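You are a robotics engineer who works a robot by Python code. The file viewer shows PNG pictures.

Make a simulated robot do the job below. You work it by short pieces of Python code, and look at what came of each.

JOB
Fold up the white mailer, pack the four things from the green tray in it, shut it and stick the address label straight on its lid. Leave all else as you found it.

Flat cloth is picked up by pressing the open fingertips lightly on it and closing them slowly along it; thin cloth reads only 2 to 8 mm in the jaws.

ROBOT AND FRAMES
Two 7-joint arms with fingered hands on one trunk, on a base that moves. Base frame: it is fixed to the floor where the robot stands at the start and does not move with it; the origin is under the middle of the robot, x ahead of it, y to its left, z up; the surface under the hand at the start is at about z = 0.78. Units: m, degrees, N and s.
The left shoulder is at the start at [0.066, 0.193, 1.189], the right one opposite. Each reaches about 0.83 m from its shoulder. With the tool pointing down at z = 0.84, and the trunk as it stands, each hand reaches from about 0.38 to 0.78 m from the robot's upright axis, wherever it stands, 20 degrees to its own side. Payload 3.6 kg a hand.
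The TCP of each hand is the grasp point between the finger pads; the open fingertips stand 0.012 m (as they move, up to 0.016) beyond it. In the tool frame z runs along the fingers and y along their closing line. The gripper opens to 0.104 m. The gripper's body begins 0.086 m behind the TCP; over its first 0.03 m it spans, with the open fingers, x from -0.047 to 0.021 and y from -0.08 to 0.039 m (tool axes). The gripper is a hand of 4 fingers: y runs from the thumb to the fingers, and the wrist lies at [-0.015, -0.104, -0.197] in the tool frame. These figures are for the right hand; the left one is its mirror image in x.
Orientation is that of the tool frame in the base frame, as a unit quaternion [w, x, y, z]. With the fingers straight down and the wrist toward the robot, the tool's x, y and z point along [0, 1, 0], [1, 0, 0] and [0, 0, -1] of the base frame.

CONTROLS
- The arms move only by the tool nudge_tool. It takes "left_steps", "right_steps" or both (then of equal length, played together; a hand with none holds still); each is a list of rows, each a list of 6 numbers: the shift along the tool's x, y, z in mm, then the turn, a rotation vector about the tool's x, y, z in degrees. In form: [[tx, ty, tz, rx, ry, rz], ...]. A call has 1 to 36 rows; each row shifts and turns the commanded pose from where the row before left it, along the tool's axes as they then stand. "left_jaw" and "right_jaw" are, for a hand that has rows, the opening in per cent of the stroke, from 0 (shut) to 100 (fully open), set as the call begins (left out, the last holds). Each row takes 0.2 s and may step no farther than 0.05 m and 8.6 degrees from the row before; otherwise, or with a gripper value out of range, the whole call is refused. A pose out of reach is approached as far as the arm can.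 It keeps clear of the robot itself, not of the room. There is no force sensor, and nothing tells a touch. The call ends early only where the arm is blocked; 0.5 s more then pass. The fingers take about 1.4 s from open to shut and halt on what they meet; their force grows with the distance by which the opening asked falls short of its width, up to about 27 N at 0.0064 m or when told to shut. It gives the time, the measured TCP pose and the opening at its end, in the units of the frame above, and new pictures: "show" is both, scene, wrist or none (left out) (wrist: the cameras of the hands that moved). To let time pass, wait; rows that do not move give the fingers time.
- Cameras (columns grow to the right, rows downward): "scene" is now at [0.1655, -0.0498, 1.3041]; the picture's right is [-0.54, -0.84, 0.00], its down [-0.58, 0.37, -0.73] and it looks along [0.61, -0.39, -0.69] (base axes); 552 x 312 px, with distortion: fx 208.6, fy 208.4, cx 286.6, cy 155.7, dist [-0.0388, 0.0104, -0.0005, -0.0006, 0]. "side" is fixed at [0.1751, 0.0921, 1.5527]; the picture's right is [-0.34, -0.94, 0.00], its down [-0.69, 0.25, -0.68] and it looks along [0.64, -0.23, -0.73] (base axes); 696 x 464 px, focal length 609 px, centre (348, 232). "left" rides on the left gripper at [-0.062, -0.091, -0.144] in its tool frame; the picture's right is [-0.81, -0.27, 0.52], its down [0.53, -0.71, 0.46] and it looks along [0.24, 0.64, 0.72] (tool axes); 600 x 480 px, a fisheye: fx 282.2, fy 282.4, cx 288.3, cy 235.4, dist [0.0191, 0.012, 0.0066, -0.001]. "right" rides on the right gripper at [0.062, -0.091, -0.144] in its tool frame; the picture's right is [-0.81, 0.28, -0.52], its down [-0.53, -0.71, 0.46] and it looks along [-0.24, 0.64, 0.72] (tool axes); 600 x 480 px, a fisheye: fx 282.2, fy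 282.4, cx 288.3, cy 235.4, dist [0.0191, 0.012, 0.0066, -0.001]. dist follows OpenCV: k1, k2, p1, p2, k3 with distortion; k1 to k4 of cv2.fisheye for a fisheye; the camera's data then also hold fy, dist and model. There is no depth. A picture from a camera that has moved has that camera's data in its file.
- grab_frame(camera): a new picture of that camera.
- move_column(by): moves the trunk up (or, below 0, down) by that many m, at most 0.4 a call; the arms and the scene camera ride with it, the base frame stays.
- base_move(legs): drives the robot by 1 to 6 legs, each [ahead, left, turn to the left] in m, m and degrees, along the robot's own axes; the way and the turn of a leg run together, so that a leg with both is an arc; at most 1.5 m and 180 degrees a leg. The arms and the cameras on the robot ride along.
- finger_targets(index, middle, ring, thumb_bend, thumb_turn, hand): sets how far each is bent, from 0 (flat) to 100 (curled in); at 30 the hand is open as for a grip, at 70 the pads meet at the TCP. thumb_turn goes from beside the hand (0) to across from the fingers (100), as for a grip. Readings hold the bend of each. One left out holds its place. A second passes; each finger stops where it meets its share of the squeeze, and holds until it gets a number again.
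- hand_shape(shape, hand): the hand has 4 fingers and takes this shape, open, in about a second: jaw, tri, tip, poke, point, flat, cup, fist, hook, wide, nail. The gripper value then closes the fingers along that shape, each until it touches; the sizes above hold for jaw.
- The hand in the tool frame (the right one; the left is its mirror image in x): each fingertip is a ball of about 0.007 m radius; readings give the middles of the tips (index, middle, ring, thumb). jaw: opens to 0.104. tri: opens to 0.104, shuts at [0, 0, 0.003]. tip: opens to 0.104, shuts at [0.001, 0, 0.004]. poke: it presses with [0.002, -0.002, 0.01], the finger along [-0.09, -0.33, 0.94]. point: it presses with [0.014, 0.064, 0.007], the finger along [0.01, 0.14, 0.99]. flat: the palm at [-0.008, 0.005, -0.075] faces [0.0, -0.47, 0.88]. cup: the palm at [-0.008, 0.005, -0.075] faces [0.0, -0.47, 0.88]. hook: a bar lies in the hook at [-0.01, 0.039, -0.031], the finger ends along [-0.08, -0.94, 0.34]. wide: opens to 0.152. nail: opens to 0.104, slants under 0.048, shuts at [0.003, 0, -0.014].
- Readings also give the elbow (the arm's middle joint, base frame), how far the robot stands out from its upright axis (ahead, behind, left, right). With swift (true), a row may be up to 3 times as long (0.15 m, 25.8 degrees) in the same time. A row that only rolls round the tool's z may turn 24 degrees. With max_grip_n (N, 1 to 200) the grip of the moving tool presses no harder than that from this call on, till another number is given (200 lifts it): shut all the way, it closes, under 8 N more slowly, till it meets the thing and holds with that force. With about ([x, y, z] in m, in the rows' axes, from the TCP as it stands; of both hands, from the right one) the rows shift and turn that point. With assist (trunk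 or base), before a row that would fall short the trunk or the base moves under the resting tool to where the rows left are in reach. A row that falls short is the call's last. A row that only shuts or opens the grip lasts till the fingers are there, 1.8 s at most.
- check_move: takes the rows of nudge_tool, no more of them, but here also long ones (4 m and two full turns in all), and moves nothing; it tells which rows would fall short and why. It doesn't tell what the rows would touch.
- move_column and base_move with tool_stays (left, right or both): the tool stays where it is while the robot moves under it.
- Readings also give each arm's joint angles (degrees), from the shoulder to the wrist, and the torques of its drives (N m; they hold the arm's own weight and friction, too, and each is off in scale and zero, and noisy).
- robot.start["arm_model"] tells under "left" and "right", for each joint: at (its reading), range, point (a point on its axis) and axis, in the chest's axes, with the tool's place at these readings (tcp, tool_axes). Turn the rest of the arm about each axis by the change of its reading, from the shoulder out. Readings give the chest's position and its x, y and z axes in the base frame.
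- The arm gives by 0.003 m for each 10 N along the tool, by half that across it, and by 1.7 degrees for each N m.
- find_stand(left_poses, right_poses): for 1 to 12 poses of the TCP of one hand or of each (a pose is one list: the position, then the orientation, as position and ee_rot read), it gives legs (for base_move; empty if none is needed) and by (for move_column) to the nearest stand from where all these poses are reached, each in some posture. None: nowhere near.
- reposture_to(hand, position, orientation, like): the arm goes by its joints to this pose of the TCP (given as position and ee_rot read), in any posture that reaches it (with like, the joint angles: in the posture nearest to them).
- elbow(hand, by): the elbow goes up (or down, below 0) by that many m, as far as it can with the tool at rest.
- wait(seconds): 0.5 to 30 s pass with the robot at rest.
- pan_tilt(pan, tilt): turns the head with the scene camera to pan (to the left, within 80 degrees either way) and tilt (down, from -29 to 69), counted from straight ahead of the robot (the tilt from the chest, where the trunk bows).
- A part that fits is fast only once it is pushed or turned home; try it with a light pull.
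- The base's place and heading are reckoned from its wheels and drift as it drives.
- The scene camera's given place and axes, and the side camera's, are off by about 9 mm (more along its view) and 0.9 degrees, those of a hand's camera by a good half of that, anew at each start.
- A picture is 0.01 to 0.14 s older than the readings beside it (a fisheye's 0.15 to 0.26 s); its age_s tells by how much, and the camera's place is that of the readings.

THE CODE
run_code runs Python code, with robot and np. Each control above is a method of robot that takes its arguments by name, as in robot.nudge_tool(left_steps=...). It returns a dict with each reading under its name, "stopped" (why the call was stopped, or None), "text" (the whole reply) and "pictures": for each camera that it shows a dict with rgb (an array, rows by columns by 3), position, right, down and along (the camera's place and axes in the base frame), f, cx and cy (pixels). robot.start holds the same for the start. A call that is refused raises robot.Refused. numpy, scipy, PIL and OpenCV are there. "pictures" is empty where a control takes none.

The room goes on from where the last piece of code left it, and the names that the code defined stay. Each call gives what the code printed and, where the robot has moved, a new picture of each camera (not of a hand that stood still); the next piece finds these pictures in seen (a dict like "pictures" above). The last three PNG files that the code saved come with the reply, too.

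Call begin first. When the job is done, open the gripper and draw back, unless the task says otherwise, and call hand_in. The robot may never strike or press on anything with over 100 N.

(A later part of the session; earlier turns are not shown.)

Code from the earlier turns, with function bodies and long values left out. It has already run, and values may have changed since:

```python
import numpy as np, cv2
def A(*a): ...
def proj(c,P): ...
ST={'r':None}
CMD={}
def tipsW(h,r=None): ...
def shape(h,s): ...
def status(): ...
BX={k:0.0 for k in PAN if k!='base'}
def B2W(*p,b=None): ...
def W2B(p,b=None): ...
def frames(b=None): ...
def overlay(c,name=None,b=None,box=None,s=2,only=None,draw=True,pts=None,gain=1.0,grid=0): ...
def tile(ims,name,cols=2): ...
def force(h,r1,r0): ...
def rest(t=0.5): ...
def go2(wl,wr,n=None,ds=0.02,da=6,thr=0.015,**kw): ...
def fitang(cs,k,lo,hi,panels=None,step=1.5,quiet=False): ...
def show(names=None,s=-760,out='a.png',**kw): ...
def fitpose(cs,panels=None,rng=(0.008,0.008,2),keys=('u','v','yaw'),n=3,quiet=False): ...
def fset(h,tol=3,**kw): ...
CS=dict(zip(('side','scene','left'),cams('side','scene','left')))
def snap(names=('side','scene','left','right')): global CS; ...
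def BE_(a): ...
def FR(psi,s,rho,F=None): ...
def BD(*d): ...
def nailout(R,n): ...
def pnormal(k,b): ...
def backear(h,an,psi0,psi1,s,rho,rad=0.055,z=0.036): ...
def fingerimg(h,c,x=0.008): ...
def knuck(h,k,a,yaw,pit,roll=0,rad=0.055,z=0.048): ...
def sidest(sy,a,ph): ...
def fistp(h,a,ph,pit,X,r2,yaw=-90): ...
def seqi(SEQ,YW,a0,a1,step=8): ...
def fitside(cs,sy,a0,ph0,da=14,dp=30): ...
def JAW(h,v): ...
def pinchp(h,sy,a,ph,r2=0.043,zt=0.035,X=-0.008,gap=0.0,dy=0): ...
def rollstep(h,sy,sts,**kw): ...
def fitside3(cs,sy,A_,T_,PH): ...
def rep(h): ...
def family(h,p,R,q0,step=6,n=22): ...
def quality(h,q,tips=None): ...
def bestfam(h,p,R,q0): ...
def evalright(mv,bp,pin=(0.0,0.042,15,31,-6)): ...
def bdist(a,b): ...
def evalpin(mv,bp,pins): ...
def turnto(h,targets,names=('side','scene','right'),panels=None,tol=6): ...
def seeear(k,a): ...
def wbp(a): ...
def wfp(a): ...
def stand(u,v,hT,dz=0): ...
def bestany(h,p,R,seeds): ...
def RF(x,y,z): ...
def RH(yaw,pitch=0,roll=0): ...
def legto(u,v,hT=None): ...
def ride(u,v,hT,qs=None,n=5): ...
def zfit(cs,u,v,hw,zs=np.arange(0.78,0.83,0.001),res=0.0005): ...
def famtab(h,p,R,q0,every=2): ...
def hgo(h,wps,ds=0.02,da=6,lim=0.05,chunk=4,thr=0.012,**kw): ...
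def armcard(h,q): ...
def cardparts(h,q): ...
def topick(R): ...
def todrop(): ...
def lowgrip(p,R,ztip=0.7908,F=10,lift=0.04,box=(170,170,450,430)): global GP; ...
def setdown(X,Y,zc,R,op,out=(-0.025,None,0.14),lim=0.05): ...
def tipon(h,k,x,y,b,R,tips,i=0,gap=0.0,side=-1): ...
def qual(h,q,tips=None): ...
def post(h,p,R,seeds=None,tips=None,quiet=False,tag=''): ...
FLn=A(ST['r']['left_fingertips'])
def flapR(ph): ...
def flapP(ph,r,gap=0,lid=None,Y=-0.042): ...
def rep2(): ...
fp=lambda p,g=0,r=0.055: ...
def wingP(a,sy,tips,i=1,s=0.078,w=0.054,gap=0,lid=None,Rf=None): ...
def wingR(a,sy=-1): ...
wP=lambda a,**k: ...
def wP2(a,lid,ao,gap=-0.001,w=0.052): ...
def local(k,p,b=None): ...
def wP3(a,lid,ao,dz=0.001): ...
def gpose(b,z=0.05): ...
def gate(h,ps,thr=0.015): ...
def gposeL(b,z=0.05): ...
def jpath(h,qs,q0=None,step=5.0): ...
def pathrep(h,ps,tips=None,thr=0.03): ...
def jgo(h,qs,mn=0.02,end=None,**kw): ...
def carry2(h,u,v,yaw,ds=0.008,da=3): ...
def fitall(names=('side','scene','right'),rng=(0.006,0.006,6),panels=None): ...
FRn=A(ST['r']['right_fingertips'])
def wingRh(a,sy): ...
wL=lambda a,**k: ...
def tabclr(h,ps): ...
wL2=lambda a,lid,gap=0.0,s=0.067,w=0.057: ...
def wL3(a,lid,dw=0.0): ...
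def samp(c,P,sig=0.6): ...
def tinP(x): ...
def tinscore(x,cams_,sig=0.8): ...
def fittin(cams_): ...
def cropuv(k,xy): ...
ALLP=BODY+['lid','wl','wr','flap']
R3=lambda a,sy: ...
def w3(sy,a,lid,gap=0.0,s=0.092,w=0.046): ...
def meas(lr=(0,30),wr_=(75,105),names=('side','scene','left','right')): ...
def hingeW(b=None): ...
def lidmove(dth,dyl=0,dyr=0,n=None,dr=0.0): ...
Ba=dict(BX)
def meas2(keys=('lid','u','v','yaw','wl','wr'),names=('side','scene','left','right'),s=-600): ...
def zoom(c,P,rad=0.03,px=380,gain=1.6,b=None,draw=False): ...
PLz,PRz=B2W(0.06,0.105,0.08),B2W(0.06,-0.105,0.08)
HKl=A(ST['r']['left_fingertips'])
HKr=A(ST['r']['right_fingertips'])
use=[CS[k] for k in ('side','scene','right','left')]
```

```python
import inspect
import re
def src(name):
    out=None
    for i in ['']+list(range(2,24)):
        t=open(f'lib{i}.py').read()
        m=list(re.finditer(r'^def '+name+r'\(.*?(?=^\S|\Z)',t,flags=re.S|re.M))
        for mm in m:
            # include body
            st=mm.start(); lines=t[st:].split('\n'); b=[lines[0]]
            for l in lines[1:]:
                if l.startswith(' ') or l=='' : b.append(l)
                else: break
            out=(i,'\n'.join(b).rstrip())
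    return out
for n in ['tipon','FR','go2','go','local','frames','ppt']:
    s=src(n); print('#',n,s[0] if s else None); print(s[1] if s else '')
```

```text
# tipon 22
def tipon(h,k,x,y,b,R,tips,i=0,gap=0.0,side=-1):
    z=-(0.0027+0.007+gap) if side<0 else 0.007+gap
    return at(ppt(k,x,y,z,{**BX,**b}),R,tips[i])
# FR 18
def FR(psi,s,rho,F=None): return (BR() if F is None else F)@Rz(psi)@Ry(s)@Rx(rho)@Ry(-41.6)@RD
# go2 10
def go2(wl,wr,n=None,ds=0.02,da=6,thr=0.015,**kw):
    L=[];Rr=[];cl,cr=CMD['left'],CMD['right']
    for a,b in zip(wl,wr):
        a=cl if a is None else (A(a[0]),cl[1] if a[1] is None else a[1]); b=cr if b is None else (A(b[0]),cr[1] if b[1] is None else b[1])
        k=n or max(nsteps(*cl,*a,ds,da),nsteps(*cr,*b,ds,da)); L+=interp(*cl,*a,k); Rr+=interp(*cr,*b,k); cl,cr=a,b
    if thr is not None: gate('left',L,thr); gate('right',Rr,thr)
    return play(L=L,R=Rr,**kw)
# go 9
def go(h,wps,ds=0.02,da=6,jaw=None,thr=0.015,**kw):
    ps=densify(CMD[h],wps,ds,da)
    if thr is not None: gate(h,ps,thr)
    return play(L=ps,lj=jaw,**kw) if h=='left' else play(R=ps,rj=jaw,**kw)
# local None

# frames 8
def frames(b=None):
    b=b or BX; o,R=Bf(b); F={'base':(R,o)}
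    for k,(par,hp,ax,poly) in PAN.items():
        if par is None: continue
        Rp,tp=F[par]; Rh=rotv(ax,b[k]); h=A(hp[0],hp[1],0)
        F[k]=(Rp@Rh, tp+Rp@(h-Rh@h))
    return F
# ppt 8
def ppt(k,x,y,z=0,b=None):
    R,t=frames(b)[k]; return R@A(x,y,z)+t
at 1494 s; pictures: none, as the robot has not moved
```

```python
for n in ['show','snap','fitang','fitpose','touch','force','rest','fset','tipsW','status','err','sync','rel']:
    s=src(n); print('#',n,s[0] if s else None); print(s[1] if s else '')
```

```text
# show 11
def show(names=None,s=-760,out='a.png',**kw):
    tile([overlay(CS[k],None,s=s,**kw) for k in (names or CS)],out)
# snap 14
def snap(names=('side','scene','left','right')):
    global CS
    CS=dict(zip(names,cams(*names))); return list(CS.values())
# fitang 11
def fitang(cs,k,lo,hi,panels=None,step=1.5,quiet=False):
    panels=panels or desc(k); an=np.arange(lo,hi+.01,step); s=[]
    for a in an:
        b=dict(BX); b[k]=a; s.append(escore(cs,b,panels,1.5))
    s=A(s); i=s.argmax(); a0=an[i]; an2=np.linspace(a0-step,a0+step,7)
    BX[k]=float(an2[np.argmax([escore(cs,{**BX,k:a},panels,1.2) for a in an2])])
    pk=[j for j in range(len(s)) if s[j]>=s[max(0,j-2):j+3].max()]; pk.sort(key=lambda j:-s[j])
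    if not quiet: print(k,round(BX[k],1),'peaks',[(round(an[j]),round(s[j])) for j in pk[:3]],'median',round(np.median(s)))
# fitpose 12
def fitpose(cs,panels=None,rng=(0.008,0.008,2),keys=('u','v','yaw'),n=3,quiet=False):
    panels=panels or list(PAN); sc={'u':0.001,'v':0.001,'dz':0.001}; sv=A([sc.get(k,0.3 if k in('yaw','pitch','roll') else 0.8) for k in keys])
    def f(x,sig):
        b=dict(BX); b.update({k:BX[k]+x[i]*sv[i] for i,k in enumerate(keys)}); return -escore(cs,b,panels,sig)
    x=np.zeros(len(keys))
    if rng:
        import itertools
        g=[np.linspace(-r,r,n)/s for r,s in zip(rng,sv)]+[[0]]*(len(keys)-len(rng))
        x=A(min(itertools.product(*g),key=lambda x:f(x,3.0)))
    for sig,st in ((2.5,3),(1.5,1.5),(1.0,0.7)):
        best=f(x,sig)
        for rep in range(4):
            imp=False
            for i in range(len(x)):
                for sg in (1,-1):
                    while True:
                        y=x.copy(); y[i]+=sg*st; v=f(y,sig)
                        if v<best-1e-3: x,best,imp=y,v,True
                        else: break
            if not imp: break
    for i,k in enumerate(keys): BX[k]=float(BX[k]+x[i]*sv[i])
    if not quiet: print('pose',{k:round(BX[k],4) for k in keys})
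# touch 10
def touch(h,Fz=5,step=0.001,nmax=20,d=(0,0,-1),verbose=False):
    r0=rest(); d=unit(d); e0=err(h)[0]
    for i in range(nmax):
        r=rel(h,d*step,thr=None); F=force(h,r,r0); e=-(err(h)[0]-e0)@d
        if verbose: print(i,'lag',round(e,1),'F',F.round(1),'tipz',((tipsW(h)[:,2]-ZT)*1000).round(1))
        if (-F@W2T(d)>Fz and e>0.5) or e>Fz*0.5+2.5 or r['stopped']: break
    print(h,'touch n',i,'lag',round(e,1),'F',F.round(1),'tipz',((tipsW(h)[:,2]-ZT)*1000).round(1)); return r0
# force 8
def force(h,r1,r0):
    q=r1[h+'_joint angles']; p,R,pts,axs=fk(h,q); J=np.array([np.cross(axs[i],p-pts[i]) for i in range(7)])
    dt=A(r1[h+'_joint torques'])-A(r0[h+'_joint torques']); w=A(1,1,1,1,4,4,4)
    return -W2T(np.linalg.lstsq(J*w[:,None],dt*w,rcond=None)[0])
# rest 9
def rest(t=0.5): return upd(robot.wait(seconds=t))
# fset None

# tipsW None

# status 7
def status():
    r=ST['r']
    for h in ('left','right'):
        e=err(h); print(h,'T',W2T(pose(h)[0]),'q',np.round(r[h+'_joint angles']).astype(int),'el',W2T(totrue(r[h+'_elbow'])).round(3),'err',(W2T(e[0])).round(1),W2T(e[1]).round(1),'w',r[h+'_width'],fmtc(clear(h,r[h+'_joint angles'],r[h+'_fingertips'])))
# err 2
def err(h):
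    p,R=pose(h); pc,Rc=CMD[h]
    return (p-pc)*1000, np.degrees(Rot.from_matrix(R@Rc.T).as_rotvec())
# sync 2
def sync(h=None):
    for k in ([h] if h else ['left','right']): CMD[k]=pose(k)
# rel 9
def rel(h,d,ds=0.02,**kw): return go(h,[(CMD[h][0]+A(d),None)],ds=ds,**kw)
at 1494 s; pictures: none, as the robot has not moved
```

```python
cs=snap(); show(s=-600); status(); print(local('wl',tipsW('left')[0]),local('wr',tipsW('right')[0]))
print(HKl,HKr); print(ST['r'].keys())
print(R3(65,1),R3(72,-1))
```

```text
left T [ 0.5245 -0.1285  0.9534] q [ 41  37 -38 121  -6 -51 140] el [0.164 0.203 0.957] err [-0.4 -1.5  0.7] [ 0.2 -0.1 -0.3] w 0.0415 
right T [ 0.5427 -0.3761  0.9414] q [ 45  17   6  89  66 -61  41] el [ 0.111 -0.447  0.927] err [ 0.8 -1.  -0.4] [-0.3  0.2 -0.1] w 0.0407 wallR:0.045(fore)
[ 0.2385  0.1486 -0.0363] [ 0.2268 -0.1668 -0.0464]
[[-0.008   0.0729 -0.0037]
 [ 0.0109  0.1057 -0.0202]
 [ 0.0317  0.0932 -0.0196]
 [-0.0408  0.0563 -0.0474]] [[ 0.0077  0.0767 -0.0056]
 [-0.0112  0.1068 -0.0199]
 [-0.0331  0.0979 -0.023 ]
 [ 0.0406  0.0555 -0.047 ]]
dict_keys(['stopped', 'text', 'time', 'left_position', 'left_ee_rot', 'left_width', 'left_shape', 'left_bend', 'left_fingertips', 'left_joint angles', 'left_joint torques', 'left_elbow', 'right_position', 'right_ee_rot', 'right_width', 'right_shape', 'right_bend', 'right_fingertips', 'right_joint angles', 'right_joint torques', 'right_elbow', 'trunk travel left (down, up)', 'robot x, y, heading', 'stands out', 'chest position', 'chest axes', 'head pan, tilt', 'pictures'])
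[[-0.3104  0.8918  0.3293]
 [ 0.1473  0.3873 -0.9101]
 [-0.9391 -0.234  -0.2516]] [[ 0.333   0.8003  0.4986]
 [ 0.0847 -0.552   0.8295]
 [ 0.9391 -0.234  -0.2516]]
at 1494 s; pictures: a.png
```

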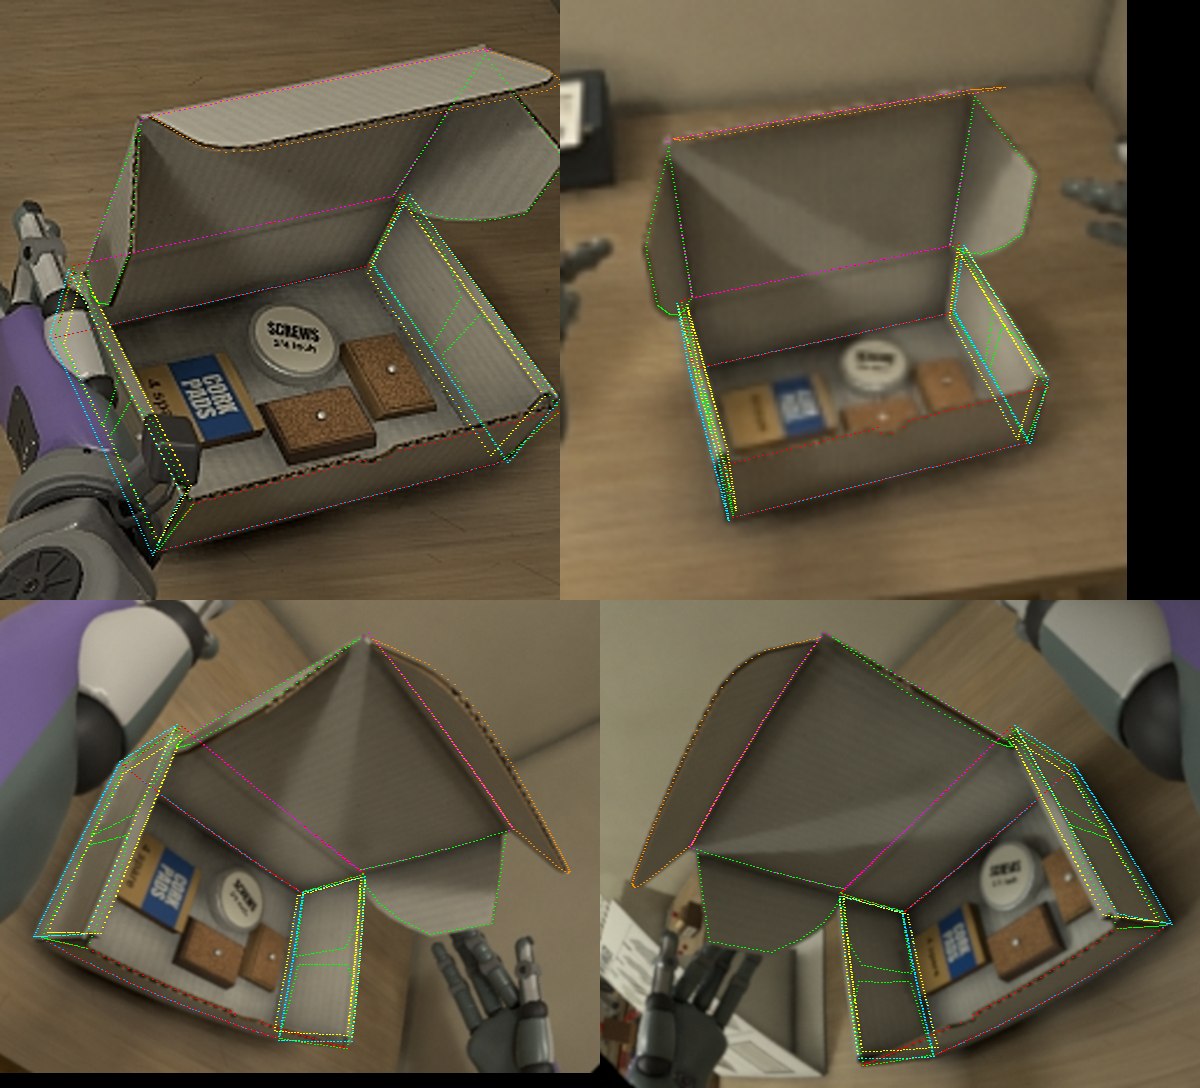

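```python
def cand(sy,psi,pitch,a,lid,s,w,gap=0):
    tips=HKl if sy>0 else HKr; k='wl' if sy>0 else 'wr'
    p,R=wingP(a,sy,tips,0,s=s,w=w,lid=lid,gap=gap,Rf=lambda a,sy:FR(-sy*psi,pitch,-sy*88))
    T=p+tips@R.T
    Rk,tk=frames({**BX,k:a,'lid':lid})[k]
    L=(T-tk)@Rk
    return np.c_[L[:,0]-0.15,np.abs(L[:,1])-0.105,-L[:,2]-0.0097]*1000, np.array([W2B(t) for t in T])*1000
for psi in (14,20,26):
  for sy in (1,-1):
    L,Bb=cand(sy,psi,20,98,8,0.10,0.042)
    print(psi,sy,'s,w,gap',L.round(0).tolist())
L,Bb=cand(1,20,20,98,45,0.10,0.042); print(L.round(0),Bb.round(0))
print(ST['r']['left_bend'],ST['r']['right_bend'])
print(ST['r']['left_fingertips'])
```

```text
14 1 s,w,gap [[100.0, 42.0, 0.0], [77.0, 25.0, 30.0], [62.0, 44.0, 29.0], [148.0, 55.0, 29.0]]
14 -1 s,w,gap [[100.0, 42.0, -0.0], [77.0, 27.0, 27.0], [62.0, 44.0, 31.0], [149.0, 58.0, 25.0]]
20 1 s,w,gap [[100.0, 42.0, 0.0], [77.0, 22.0, 28.0], [62.0, 41.0, 28.0], [147.0, 52.0, 30.0]]
20 -1 s,w,gap [[100.0, 42.0, -0.0], [77.0, 24.0, 25.0], [61.0, 41.0, 30.0], [148.0, 55.0, 27.0]]
26 1 s,w,gap [[100.0, 42.0, 0.0], [77.0, 19.0, 25.0], [62.0, 39.0, 28.0], [147.0, 48.0, 32.0]]
26 -1 s,w,gap [[100.0, 42.0, -0.0], [77.0, 22.0, 23.0], [61.0, 38.0, 30.0], [148.0, 52.0, 29.0]]
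[[100.  42.   0.]
 [ 72.  39.  30.]
 [ 72.  63.  31.]
 [146.  21.  26.]] [[-23. 109. 119.]
 [ -5. 139.  98.]
 [-22. 137.  81.]
 [-42. 137. 164.]]
[20.0, 0.0, 1.0, 33.0, 5.0] [17.0, 0.0, 0.0, 32.0, 0.0]
[[-0.008, 0.0729, -0.0037], [0.0109, 0.1057, -0.0202], [0.0317, 0.0932, -0.0196], [-0.0408, 0.0563, -0.0474]]
at 1494 s; pictures: none, as the robot has not moved
```

```python
R3=lambda a,sy:FR(-sy*19,20,-sy*88)
S_,W_=0.098,0.044
def both(al,ar,lid,gl,gr,s=None,w=None):
    return w3(1,al,lid,gl,s=s or S_,w=w or W_), w3(-1,ar,lid,gr,s=s or S_,w=w or W_)
a,b=both(66,72,6,0.012,0.012)
r=go2([a],[b],ds=0.012); print(r['stopped']); 
a,b=both(66,72,6,-0.001,-0.001); r=go2([a],[b],ds=0.006)
R0=rest(); status()
L=[];Rr=[]
for f in np.linspace(0,1,6)[1:]:
    a,b=both(66+f*(88-66),72+f*(88-72),6,-0.001-0.004*f,-0.001-0.004*f); L.append(a);Rr.append(b)
r=go2(L,Rr,n=1); print(r['stopped']); rest(); BX['wl']=86; BX['wr']=86
meas2(); print({k:round(float(BX[k]),1) for k in ('lid','wl','wr')}); print(ST['r']['left_bend'],ST['r']['right_bend'])
```

```text
None
left T [ 0.5109 -0.1534  0.9618] q [ 44  36 -40 123  -5 -53 139] el [0.174 0.196 0.954] err [-2.3 -0.8 -0.3] [ 0.1  0.  -0. ] w 0.0415 
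right T [ 0.5383 -0.3434  0.9628] q [ 48  17   3  90  68 -65  42] el [ 0.126 -0.45   0.933] err [1.9 0.2 0.2] [-0.1  0.2 -0.1] w 0.0418 wallR:0.054(fore)
None
lid 8.2 peaks [(9, 715), (-2, 344)] median 449
pose {'lid': 7.62, 'u': 0.5592, 'v': -0.2487, 'yaw': 8.68, 'wl': 84.16, 'wr': 90.8}
[ 0.2492  0.1496 -0.0021] [ 0.2467 -0.1451 -0.0078]
{'lid': 7.6, 'wl': 84.2, 'wr': 90.8}
[24.0, 0.0, 1.0, 33.0, 5.0] [16.0, 0.0, 0.0, 32.0, 0.0]
at 1499 s; pictures: scene, right, left, side, a.png
```

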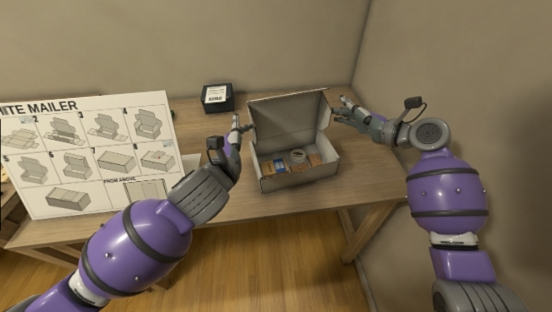

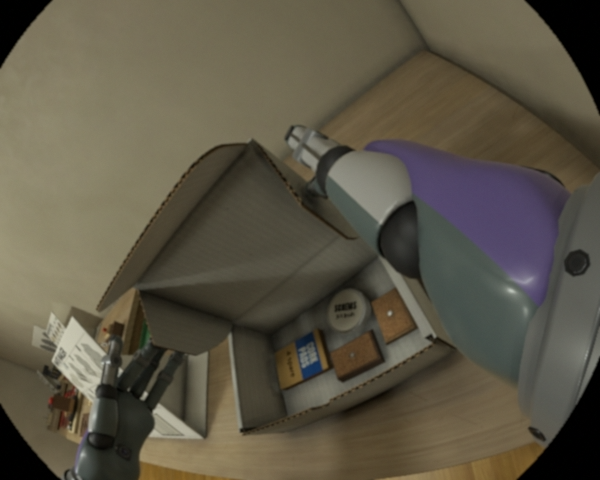

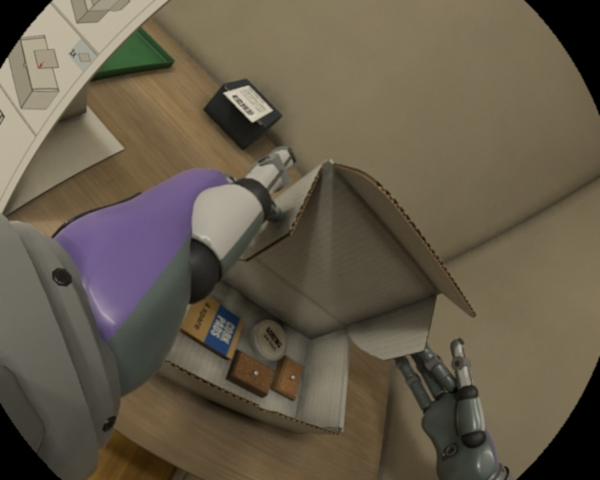

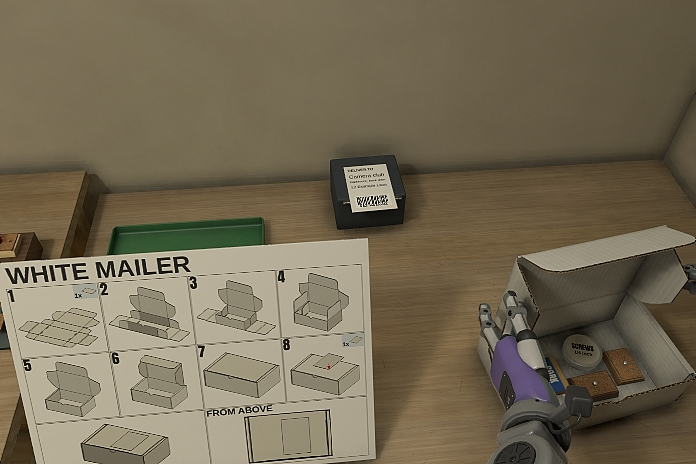

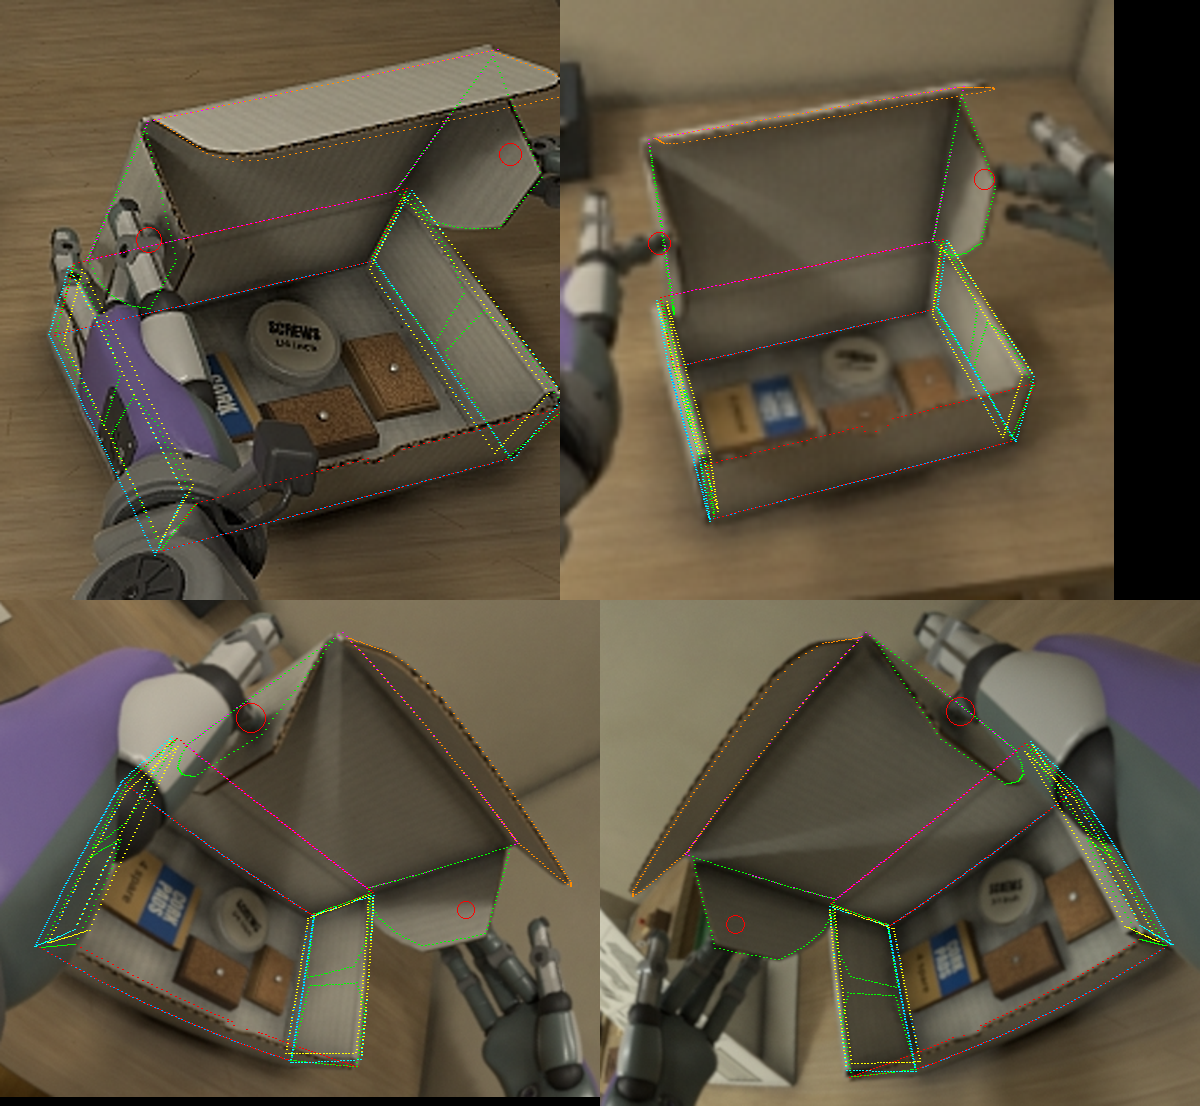

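```python
for nm in (['side'],['left'],['right'],['scene']):
    print(nm); fitang([CS[k] for k in nm],'wl',75,110,panels=['wl'],step=1.5); fitang([CS[k] for k in nm],'wr',75,110,panels=['wr'],step=1.5)
print(ST['r']['left_fingertips'],ST['r']['right_fingertips'])
print([W2B(tipsW(h)[0]).round(4) for h in ('left','right')])
print(force('left',ST['r'],R0).round(1),force('right',ST['r'],R0).round(1))
status()
```

```text
['side']
wl 79.0 peaks [(80, 38), (84, 38), (94, 35)] median 34
wr 91.5 peaks [(92, 43)] median 24
['left']
wl 91.5 peaks [(92, 41), (108, 32), (78, 31)] median 30
wr 88.5 peaks [(88, 52)] median 38
['right']
wl 86.0 peaks [(86, 48), (100, 34), (110, 34)] median 42
wr 87.5 peaks [(87, 43), (78, 38), (104, 20)] median 28
['scene']
wl 90.5 peaks [(90, 53), (78, 41), (99, 35)] median 36
wr 90.5 peaks [(90, 60), (110, 50)] median 50
[[-0.0065, 0.0697, -0.0024], [0.0109, 0.1057, -0.0202], [0.031, 0.0946, -0.0202], [-0.0408, 0.0563, -0.0474]] [[0.0063, 0.0769, -0.0067], [-0.0112, 0.1068, -0.0199], [-0.0331, 0.0979, -0.023], [0.0406, 0.0555, -0.047]]
[array([0.0226, 0.1117, 0.1695]), array([ 0.0268, -0.1123,  0.1675])]
[-2.8  5.8  2.2] [-0.3 -1.2 -0.3]
left T [ 0.5066 -0.1729  0.9619] q [ 44  32 -42 122  -8 -55 138] el [0.175 0.174 0.946] err [-2.4  0.1  0.4] [ 0.1 -0.2  0.2] w 0.0433 
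right T [ 0.5303 -0.33    0.9611] q [ 46  16   2  93  66 -65  44] el [ 0.119 -0.443  0.929] err [ 0.9 -1.3 -1.1] [-0.1  0.2 -0.3] w 0.0409 wallR:0.067(fore)
at 1499 s; pictures: none, as the robot has not moved
```

```python
BX['wl']=89;BX['wr']=89
def sq(dl,dr,dx=0,dz=0,n=3):
    L=[(CMD['left'][0]+BD(dx*f,-dl*f,dz*f),CMD['left'][1]) for f in np.linspace(0,1,n+1)[1:]]
    Rr=[(CMD['right'][0]+BD(dx*f,dr*f,dz*f),CMD['right'][1]) for f in np.linspace(0,1,n+1)[1:]]
    r=go2(L,Rr,n=1); rest(); return r
def meas3(s=-600,lo=-6,hi=8,showit=True):
    snap(); use=[CS[k] for k in ('side','scene','right','left')]
    fitang(use,'lid',BX['lid']-9,BX['lid']+6,panels=['lid','flap'],step=1.5)
    fitpose([CS[k] for k in ('side','scene','right')],[k for k in ALLP if k not in('wl','wr')],rng=None,keys=('lid','u','v','yaw','flap'))
    fitang([CS['scene'],CS['right'],CS['left']],'wl',BX['wl']+lo,BX['wl']+hi,panels=['wl'],step=1.5)
    fitang([CS['scene'],CS['right'],CS['left'],CS['side']],'wr',BX['wr']+lo,BX['wr']+hi,panels=['wr'],step=1.5)
    print('tipsB',[W2B(tipsW(h)[0]).round(4) for h in ('left','right')],'loc',local('wl',tipsW('left')[0]),local('wr',tipsW('right')[0]),ST['r']['left_bend'][:3],ST['r']['right_bend'][:3])
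    if showit: show(s=s,pts=np.vstack([tipsW('left')[:1],tipsW('right')[:1]]))
sq(0.008,0.008); BX['wl']=97;BX['wr']=97
meas3()
```

```text
lid 4.6 peaks [(5, 627), (12, 383)] median 383
pose {'lid': 4.62, 'u': 0.5608, 'v': -0.2415, 'yaw': 6.04, 'flap': 55.42}
wl 89.5 peaks [(91, 108), (104, 96)] median 95
wr 97.5 peaks [(97, 181)] median 159
tipsB [array([0.0247, 0.1132, 0.166 ]), array([ 0.0275, -0.1079,  0.1709])] loc [ 0.2431  0.1524 -0.0078] [ 0.2478 -0.1486 -0.0087] [11.0, 0.0, 1.0] [16.0, 0.0, 0.0]
at 1502 s; pictures: scene, right, left, side, a.png
```

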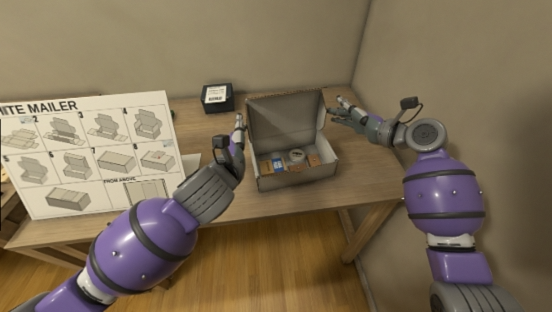

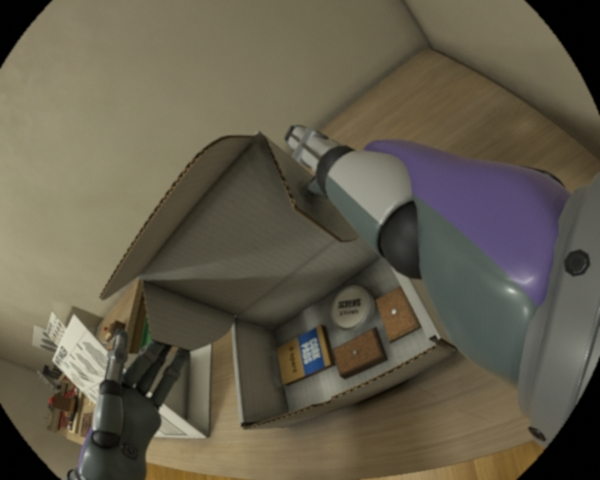

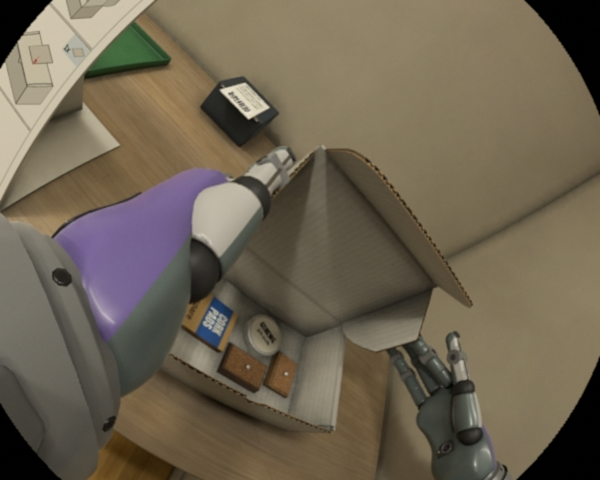

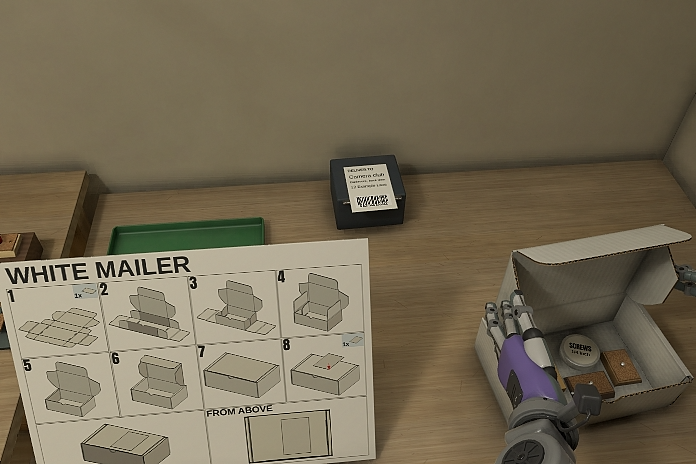

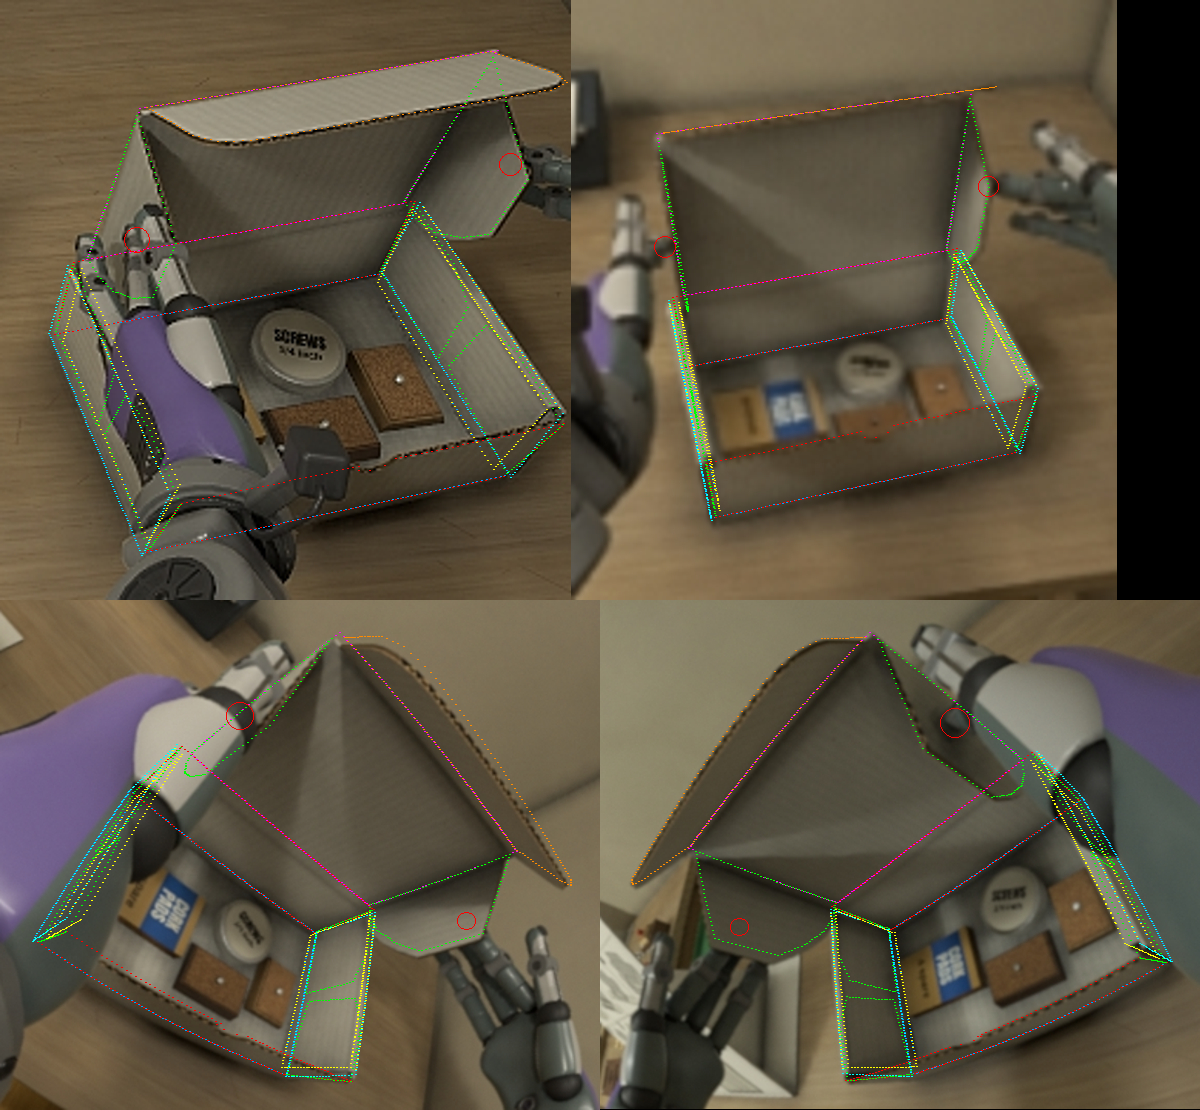

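```python
sq(-0.03,-0.032,n=4)
print(FLn,FRn)
shape('left','flat'); shape('right','flat'); rest()
print(ST['r']['left_bend'],ST['r']['right_bend'],ST['r']['left_fingertips'],ST['r']['right_fingertips'])
BX['wl']=70;BX['wr']=74; meas3(lo=-9,hi=9)
def cand(sy,psi,pitch,a,lid,s,w,gap=0,i=1):
    tips=FLn if sy>0 else FRn; k='wl' if sy>0 else 'wr'
    p,R=wingP(a,sy,tips,i,s=s,w=w,lid=lid,gap=gap,Rf=lambda a,sy:FR(-sy*psi,pitch,-sy*88))
    T=p+tips@R.T
    Rk,tk=frames({**BX,k:a,'lid':lid})[k]
    L=(T-tk)@Rk
    return np.c_[L[:,0]-0.15,np.abs(L[:,1])-0.105,-L[:,2]-0.0097]*1000, np.array([W2B(t) for t in T])*1000
for psi in (20,26):
  for sy in (1,-1):
    L,Bb=cand(sy,psi,20,98,8,0.09,0.04)
    print(psi,sy,'s,w,gap',L.round(0).tolist())
L,Bb=cand(1,22,20,98,45,0.09,0.04); print(L.round(0),Bb.round(0))
```

```text
[[-0.0119  0.0968 -0.0238]
 [ 0.0095  0.1062 -0.0192]
 [ 0.0324  0.0969 -0.0237]
 [-0.0406  0.0564 -0.0469]] [[ 0.0111  0.092  -0.02  ]
 [-0.0102  0.1004 -0.0123]
 [-0.0311  0.0903 -0.0164]
 [ 0.0458  0.0529 -0.0459]]
[0.0, 0.0, 1.0, 32.0, 0.0] [0.0, 0.0, 0.0, 32.0, 0.0] [[-0.0119, 0.0964, -0.0248], [0.0109, 0.1057, -0.0202], [0.0322, 0.0948, -0.0204], [-0.0408, 0.0563, -0.0474]] [[0.0124, 0.0977, -0.0246], [-0.0112, 0.1068, -0.0199], [-0.0331, 0.0979, -0.023], [0.0411, 0.0563, -0.0466]]
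lid 6.1 peaks [(6, 641)] median 363
pose {'lid': 6.12, 'u': 0.5609, 'v': -0.2408, 'yaw': 6.25, 'flap': 53.02}
wl 68.5 peaks [(68, 143), (79, 113)] median 120
wr 73.0 peaks [(74, 212)] median 183
tipsB [array([0.0327, 0.1565, 0.1733]), array([ 0.0435, -0.1634,  0.1751])] loc [ 0.2509  0.1577 -0.0346] [ 0.2519 -0.1464 -0.0484] [0.0, 0.0, 1.0] [0.0, 0.0, 0.0]
20 1 s,w,gap [[114.0, 41.0, -2.0], [90.0, 40.0, -0.0], [74.0, 58.0, 7.0], [159.0, 70.0, 3.0]]
20 -1 s,w,gap [[114.0, 41.0, 1.0], [90.0, 40.0, -0.0], [76.0, 58.0, 6.0], [166.0, 67.0, 8.0]]
26 1 s,w,gap [[114.0, 41.0, -2.0], [90.0, 40.0, -0.0], [74.0, 57.0, 8.0], [159.0, 70.0, 7.0]]
26 -1 s,w,gap [[114.0, 41.0, 1.0], [90.0, 40.0, -0.0], [76.0, 57.0, 7.0], [166.0, 66.0, 12.0]]
[[109.  27.  -4.]
 [ 90.  40.   0.]
 [ 88.  64.   8.]
 [164.  23.  -2.]] [[-18. 107. 136.]
 [-15. 109. 113.]
 [-31. 114.  95.]
 [-53. 109. 179.]]
at 1506 s; pictures: scene, right, left, side, a.png
```

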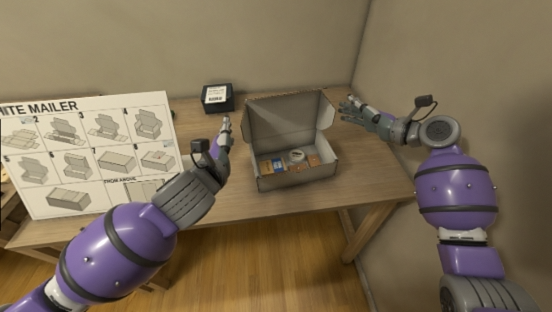

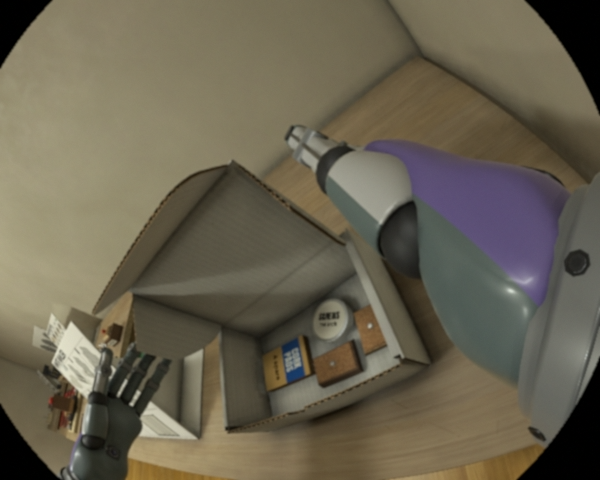

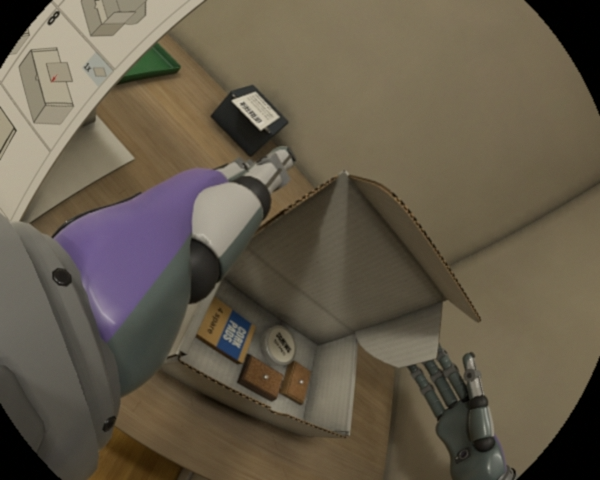

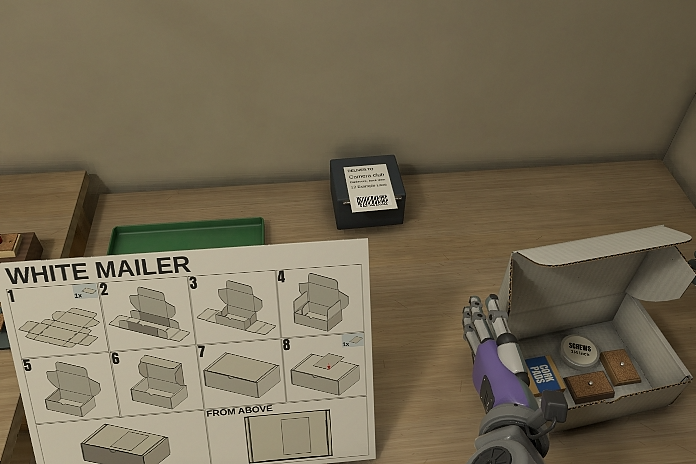

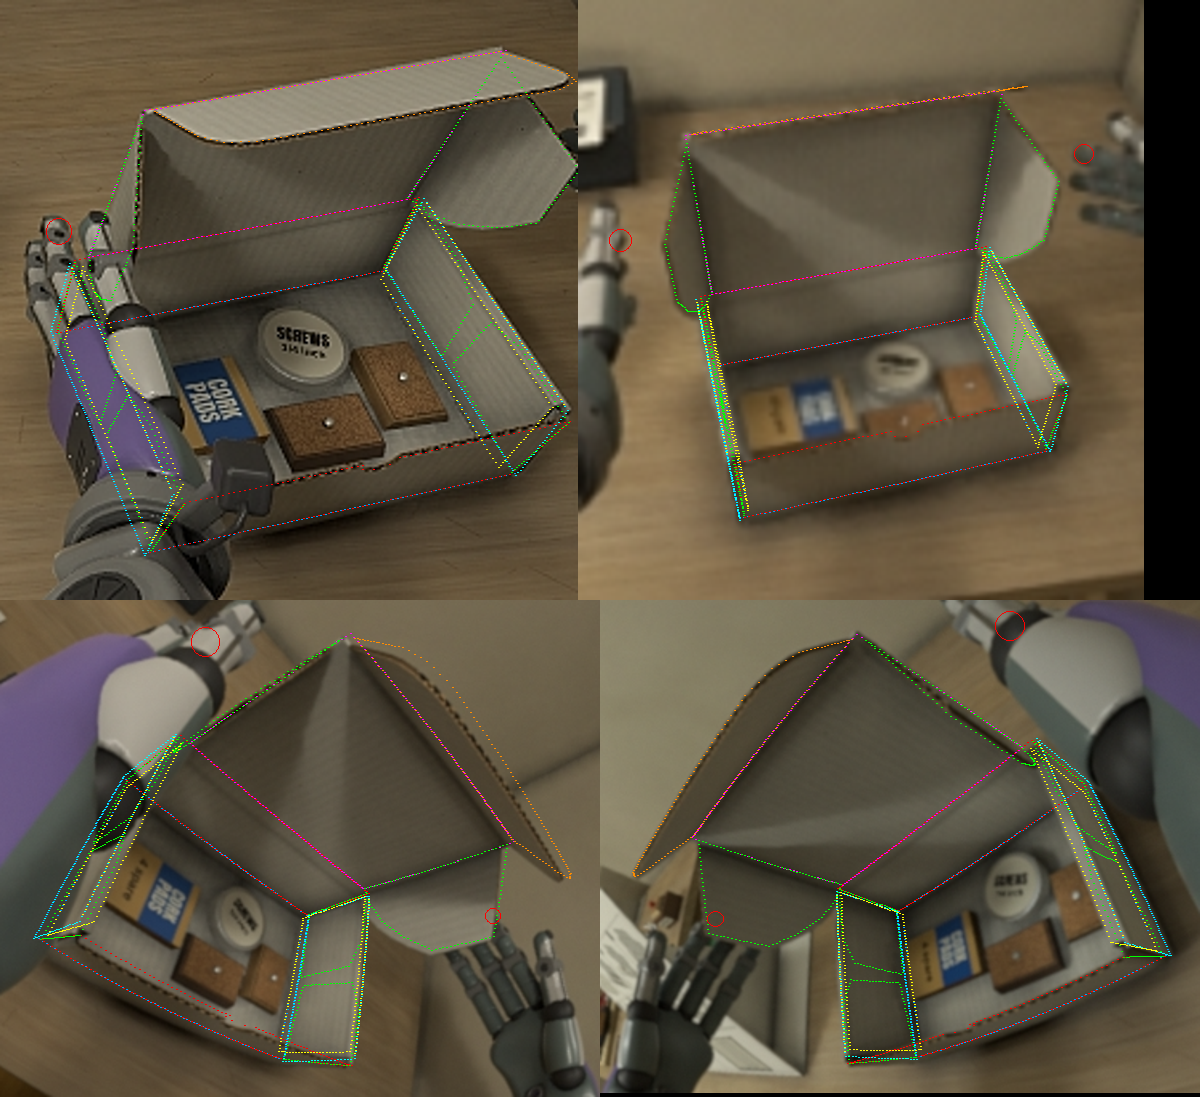

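```python
FLn=A(ST['r']['left_fingertips']); FRn=A(ST['r']['right_fingertips'])
PSI,PIT,ROL=21,20,94
def wf(sy,a,lid,gap,s=0.097,w=0.042): return wingP(a,sy,FLn if sy>0 else FRn,1,s=s,w=w,lid=lid,gap=gap,Rf=lambda a,sy:FR(-sy*PSI,PIT,-sy*ROL))
def locs(sy,p,R,a,lid):
    k='wl' if sy>0 else 'wr'; T=p+(FLn if sy>0 else FRn)@R.T; Rk,tk=frames({**BX,k:a,'lid':lid})[k]; L=(T-tk)@Rk
    return (np.c_[L[:,0]-0.15,np.abs(L[:,1])-0.105,-L[:,2]-0.0097]*1000).round(0).tolist()
for sy,a0 in ((1,68),(-1,73)):
    print(locs(sy,*wf(sy,a0,6,0),a0,6)); print(locs(sy,*wf(sy,98,6,0),98,6))
r=go2([wf(1,68,6,0.014)],[wf(-1,73,6,0.014)],ds=0.012); print(r['stopped'])
r=go2([wf(1,68,6,-0.001)],[wf(-1,73,6,-0.001)],ds=0.006)
R0=rest(); status()
L=[];Rr=[]
for f in np.linspace(0,1,6)[1:]:
    L.append(wf(1,68+f*22,6,-0.001-0.003*f));Rr.append(wf(-1,73+f*17,6,-0.001-0.003*f))
r=go2(L,Rr,n=1); print(r['stopped']); rest(); BX['wl']=88; BX['wr']=88
def meas3(s=-600,lo=-6,hi=8,showit=True,i=1):
    snap(); use=[CS[k] for k in ('side','scene','right','left')]
    fitang(use,'lid',BX['lid']-9,BX['lid']+6,panels=['lid','flap'],step=1.5)
    fitpose([CS[k] for k in ('side','scene','right')],[k for k in ALLP if k not in('wl','wr')],rng=None,keys=('lid','u','v','yaw','flap'))
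    fitang([CS['scene'],CS['right'],CS['left']],'wl',BX['wl']+lo,BX['wl']+hi,panels=['wl'],step=1.5)
    fitang([CS['scene'],CS['right'],CS['left'],CS['side']],'wr',BX['wr']+lo,BX['wr']+hi,panels=['wr'],step=1.5)
    print('tipsB',[W2B(tipsW(h)[i]).round(4) for h in ('left','right')],'loc',local('wl',tipsW('left')[i]),local('wr',tipsW('right')[i]),ST['r']['left_bend'][:3],ST['r']['right_bend'][:3])
    if showit: show(s=s,pts=np.vstack([tipsW('left')[i:i+1],tipsW('right')[i:i+1]]))
meas3()
```

```text
[[122.0, 42.0, -0.0], [97.0, 42.0, 0.0], [82.0, 58.0, -9.0], [167.0, 71.0, -7.0]]
[[122.0, 42.0, -0.0], [97.0, 42.0, 0.0], [82.0, 60.0, -0.0], [167.0, 71.0, 8.0]]
[[123.0, 41.0, -0.0], [97.0, 42.0, 0.0], [81.0, 59.0, -4.0], [168.0, 72.0, -6.0]]
[[123.0, 42.0, -0.0], [97.0, 42.0, -0.0], [81.0, 59.0, 3.0], [168.0, 71.0, 7.0]]
None
left T [ 0.5034 -0.1772  0.9909] q [ 46  34 -40 125  -1 -54 140] el [0.182 0.183 0.952] err [-1.7 -0.8  0.1] [-0.1 -0.1 -0.2] w 0.0 
right T [ 0.5169 -0.3127  0.9912] q [ 44  15   2 101  63 -66  56] el [ 0.112 -0.435  0.922] err [-0.2  0.1 -0.1] [-0.4  0.2 -0.3] w 0.0001 
None
lid 7.6 peaks [(8, 635), (-1, 272)] median 272
pose {'lid': 7.62, 'u': 0.5609, 'v': -0.2423, 'yaw': 6.25, 'flap': 51.82}
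wl 88.0 peaks [(88, 109)] median 96
wr 95.0 peaks [(94, 175)] median 132
tipsB [array([0.0267, 0.1128, 0.1715]), array([ 0.0251, -0.1087,  0.1691])] loc [ 0.2507  0.1451 -0.0064] [ 0.2485 -0.1462 -0.0073] [0.0, 0.0, 0.0] [0.0, 0.0, 0.0]
at 1511 s; pictures: scene, right, left, side, a.png
```

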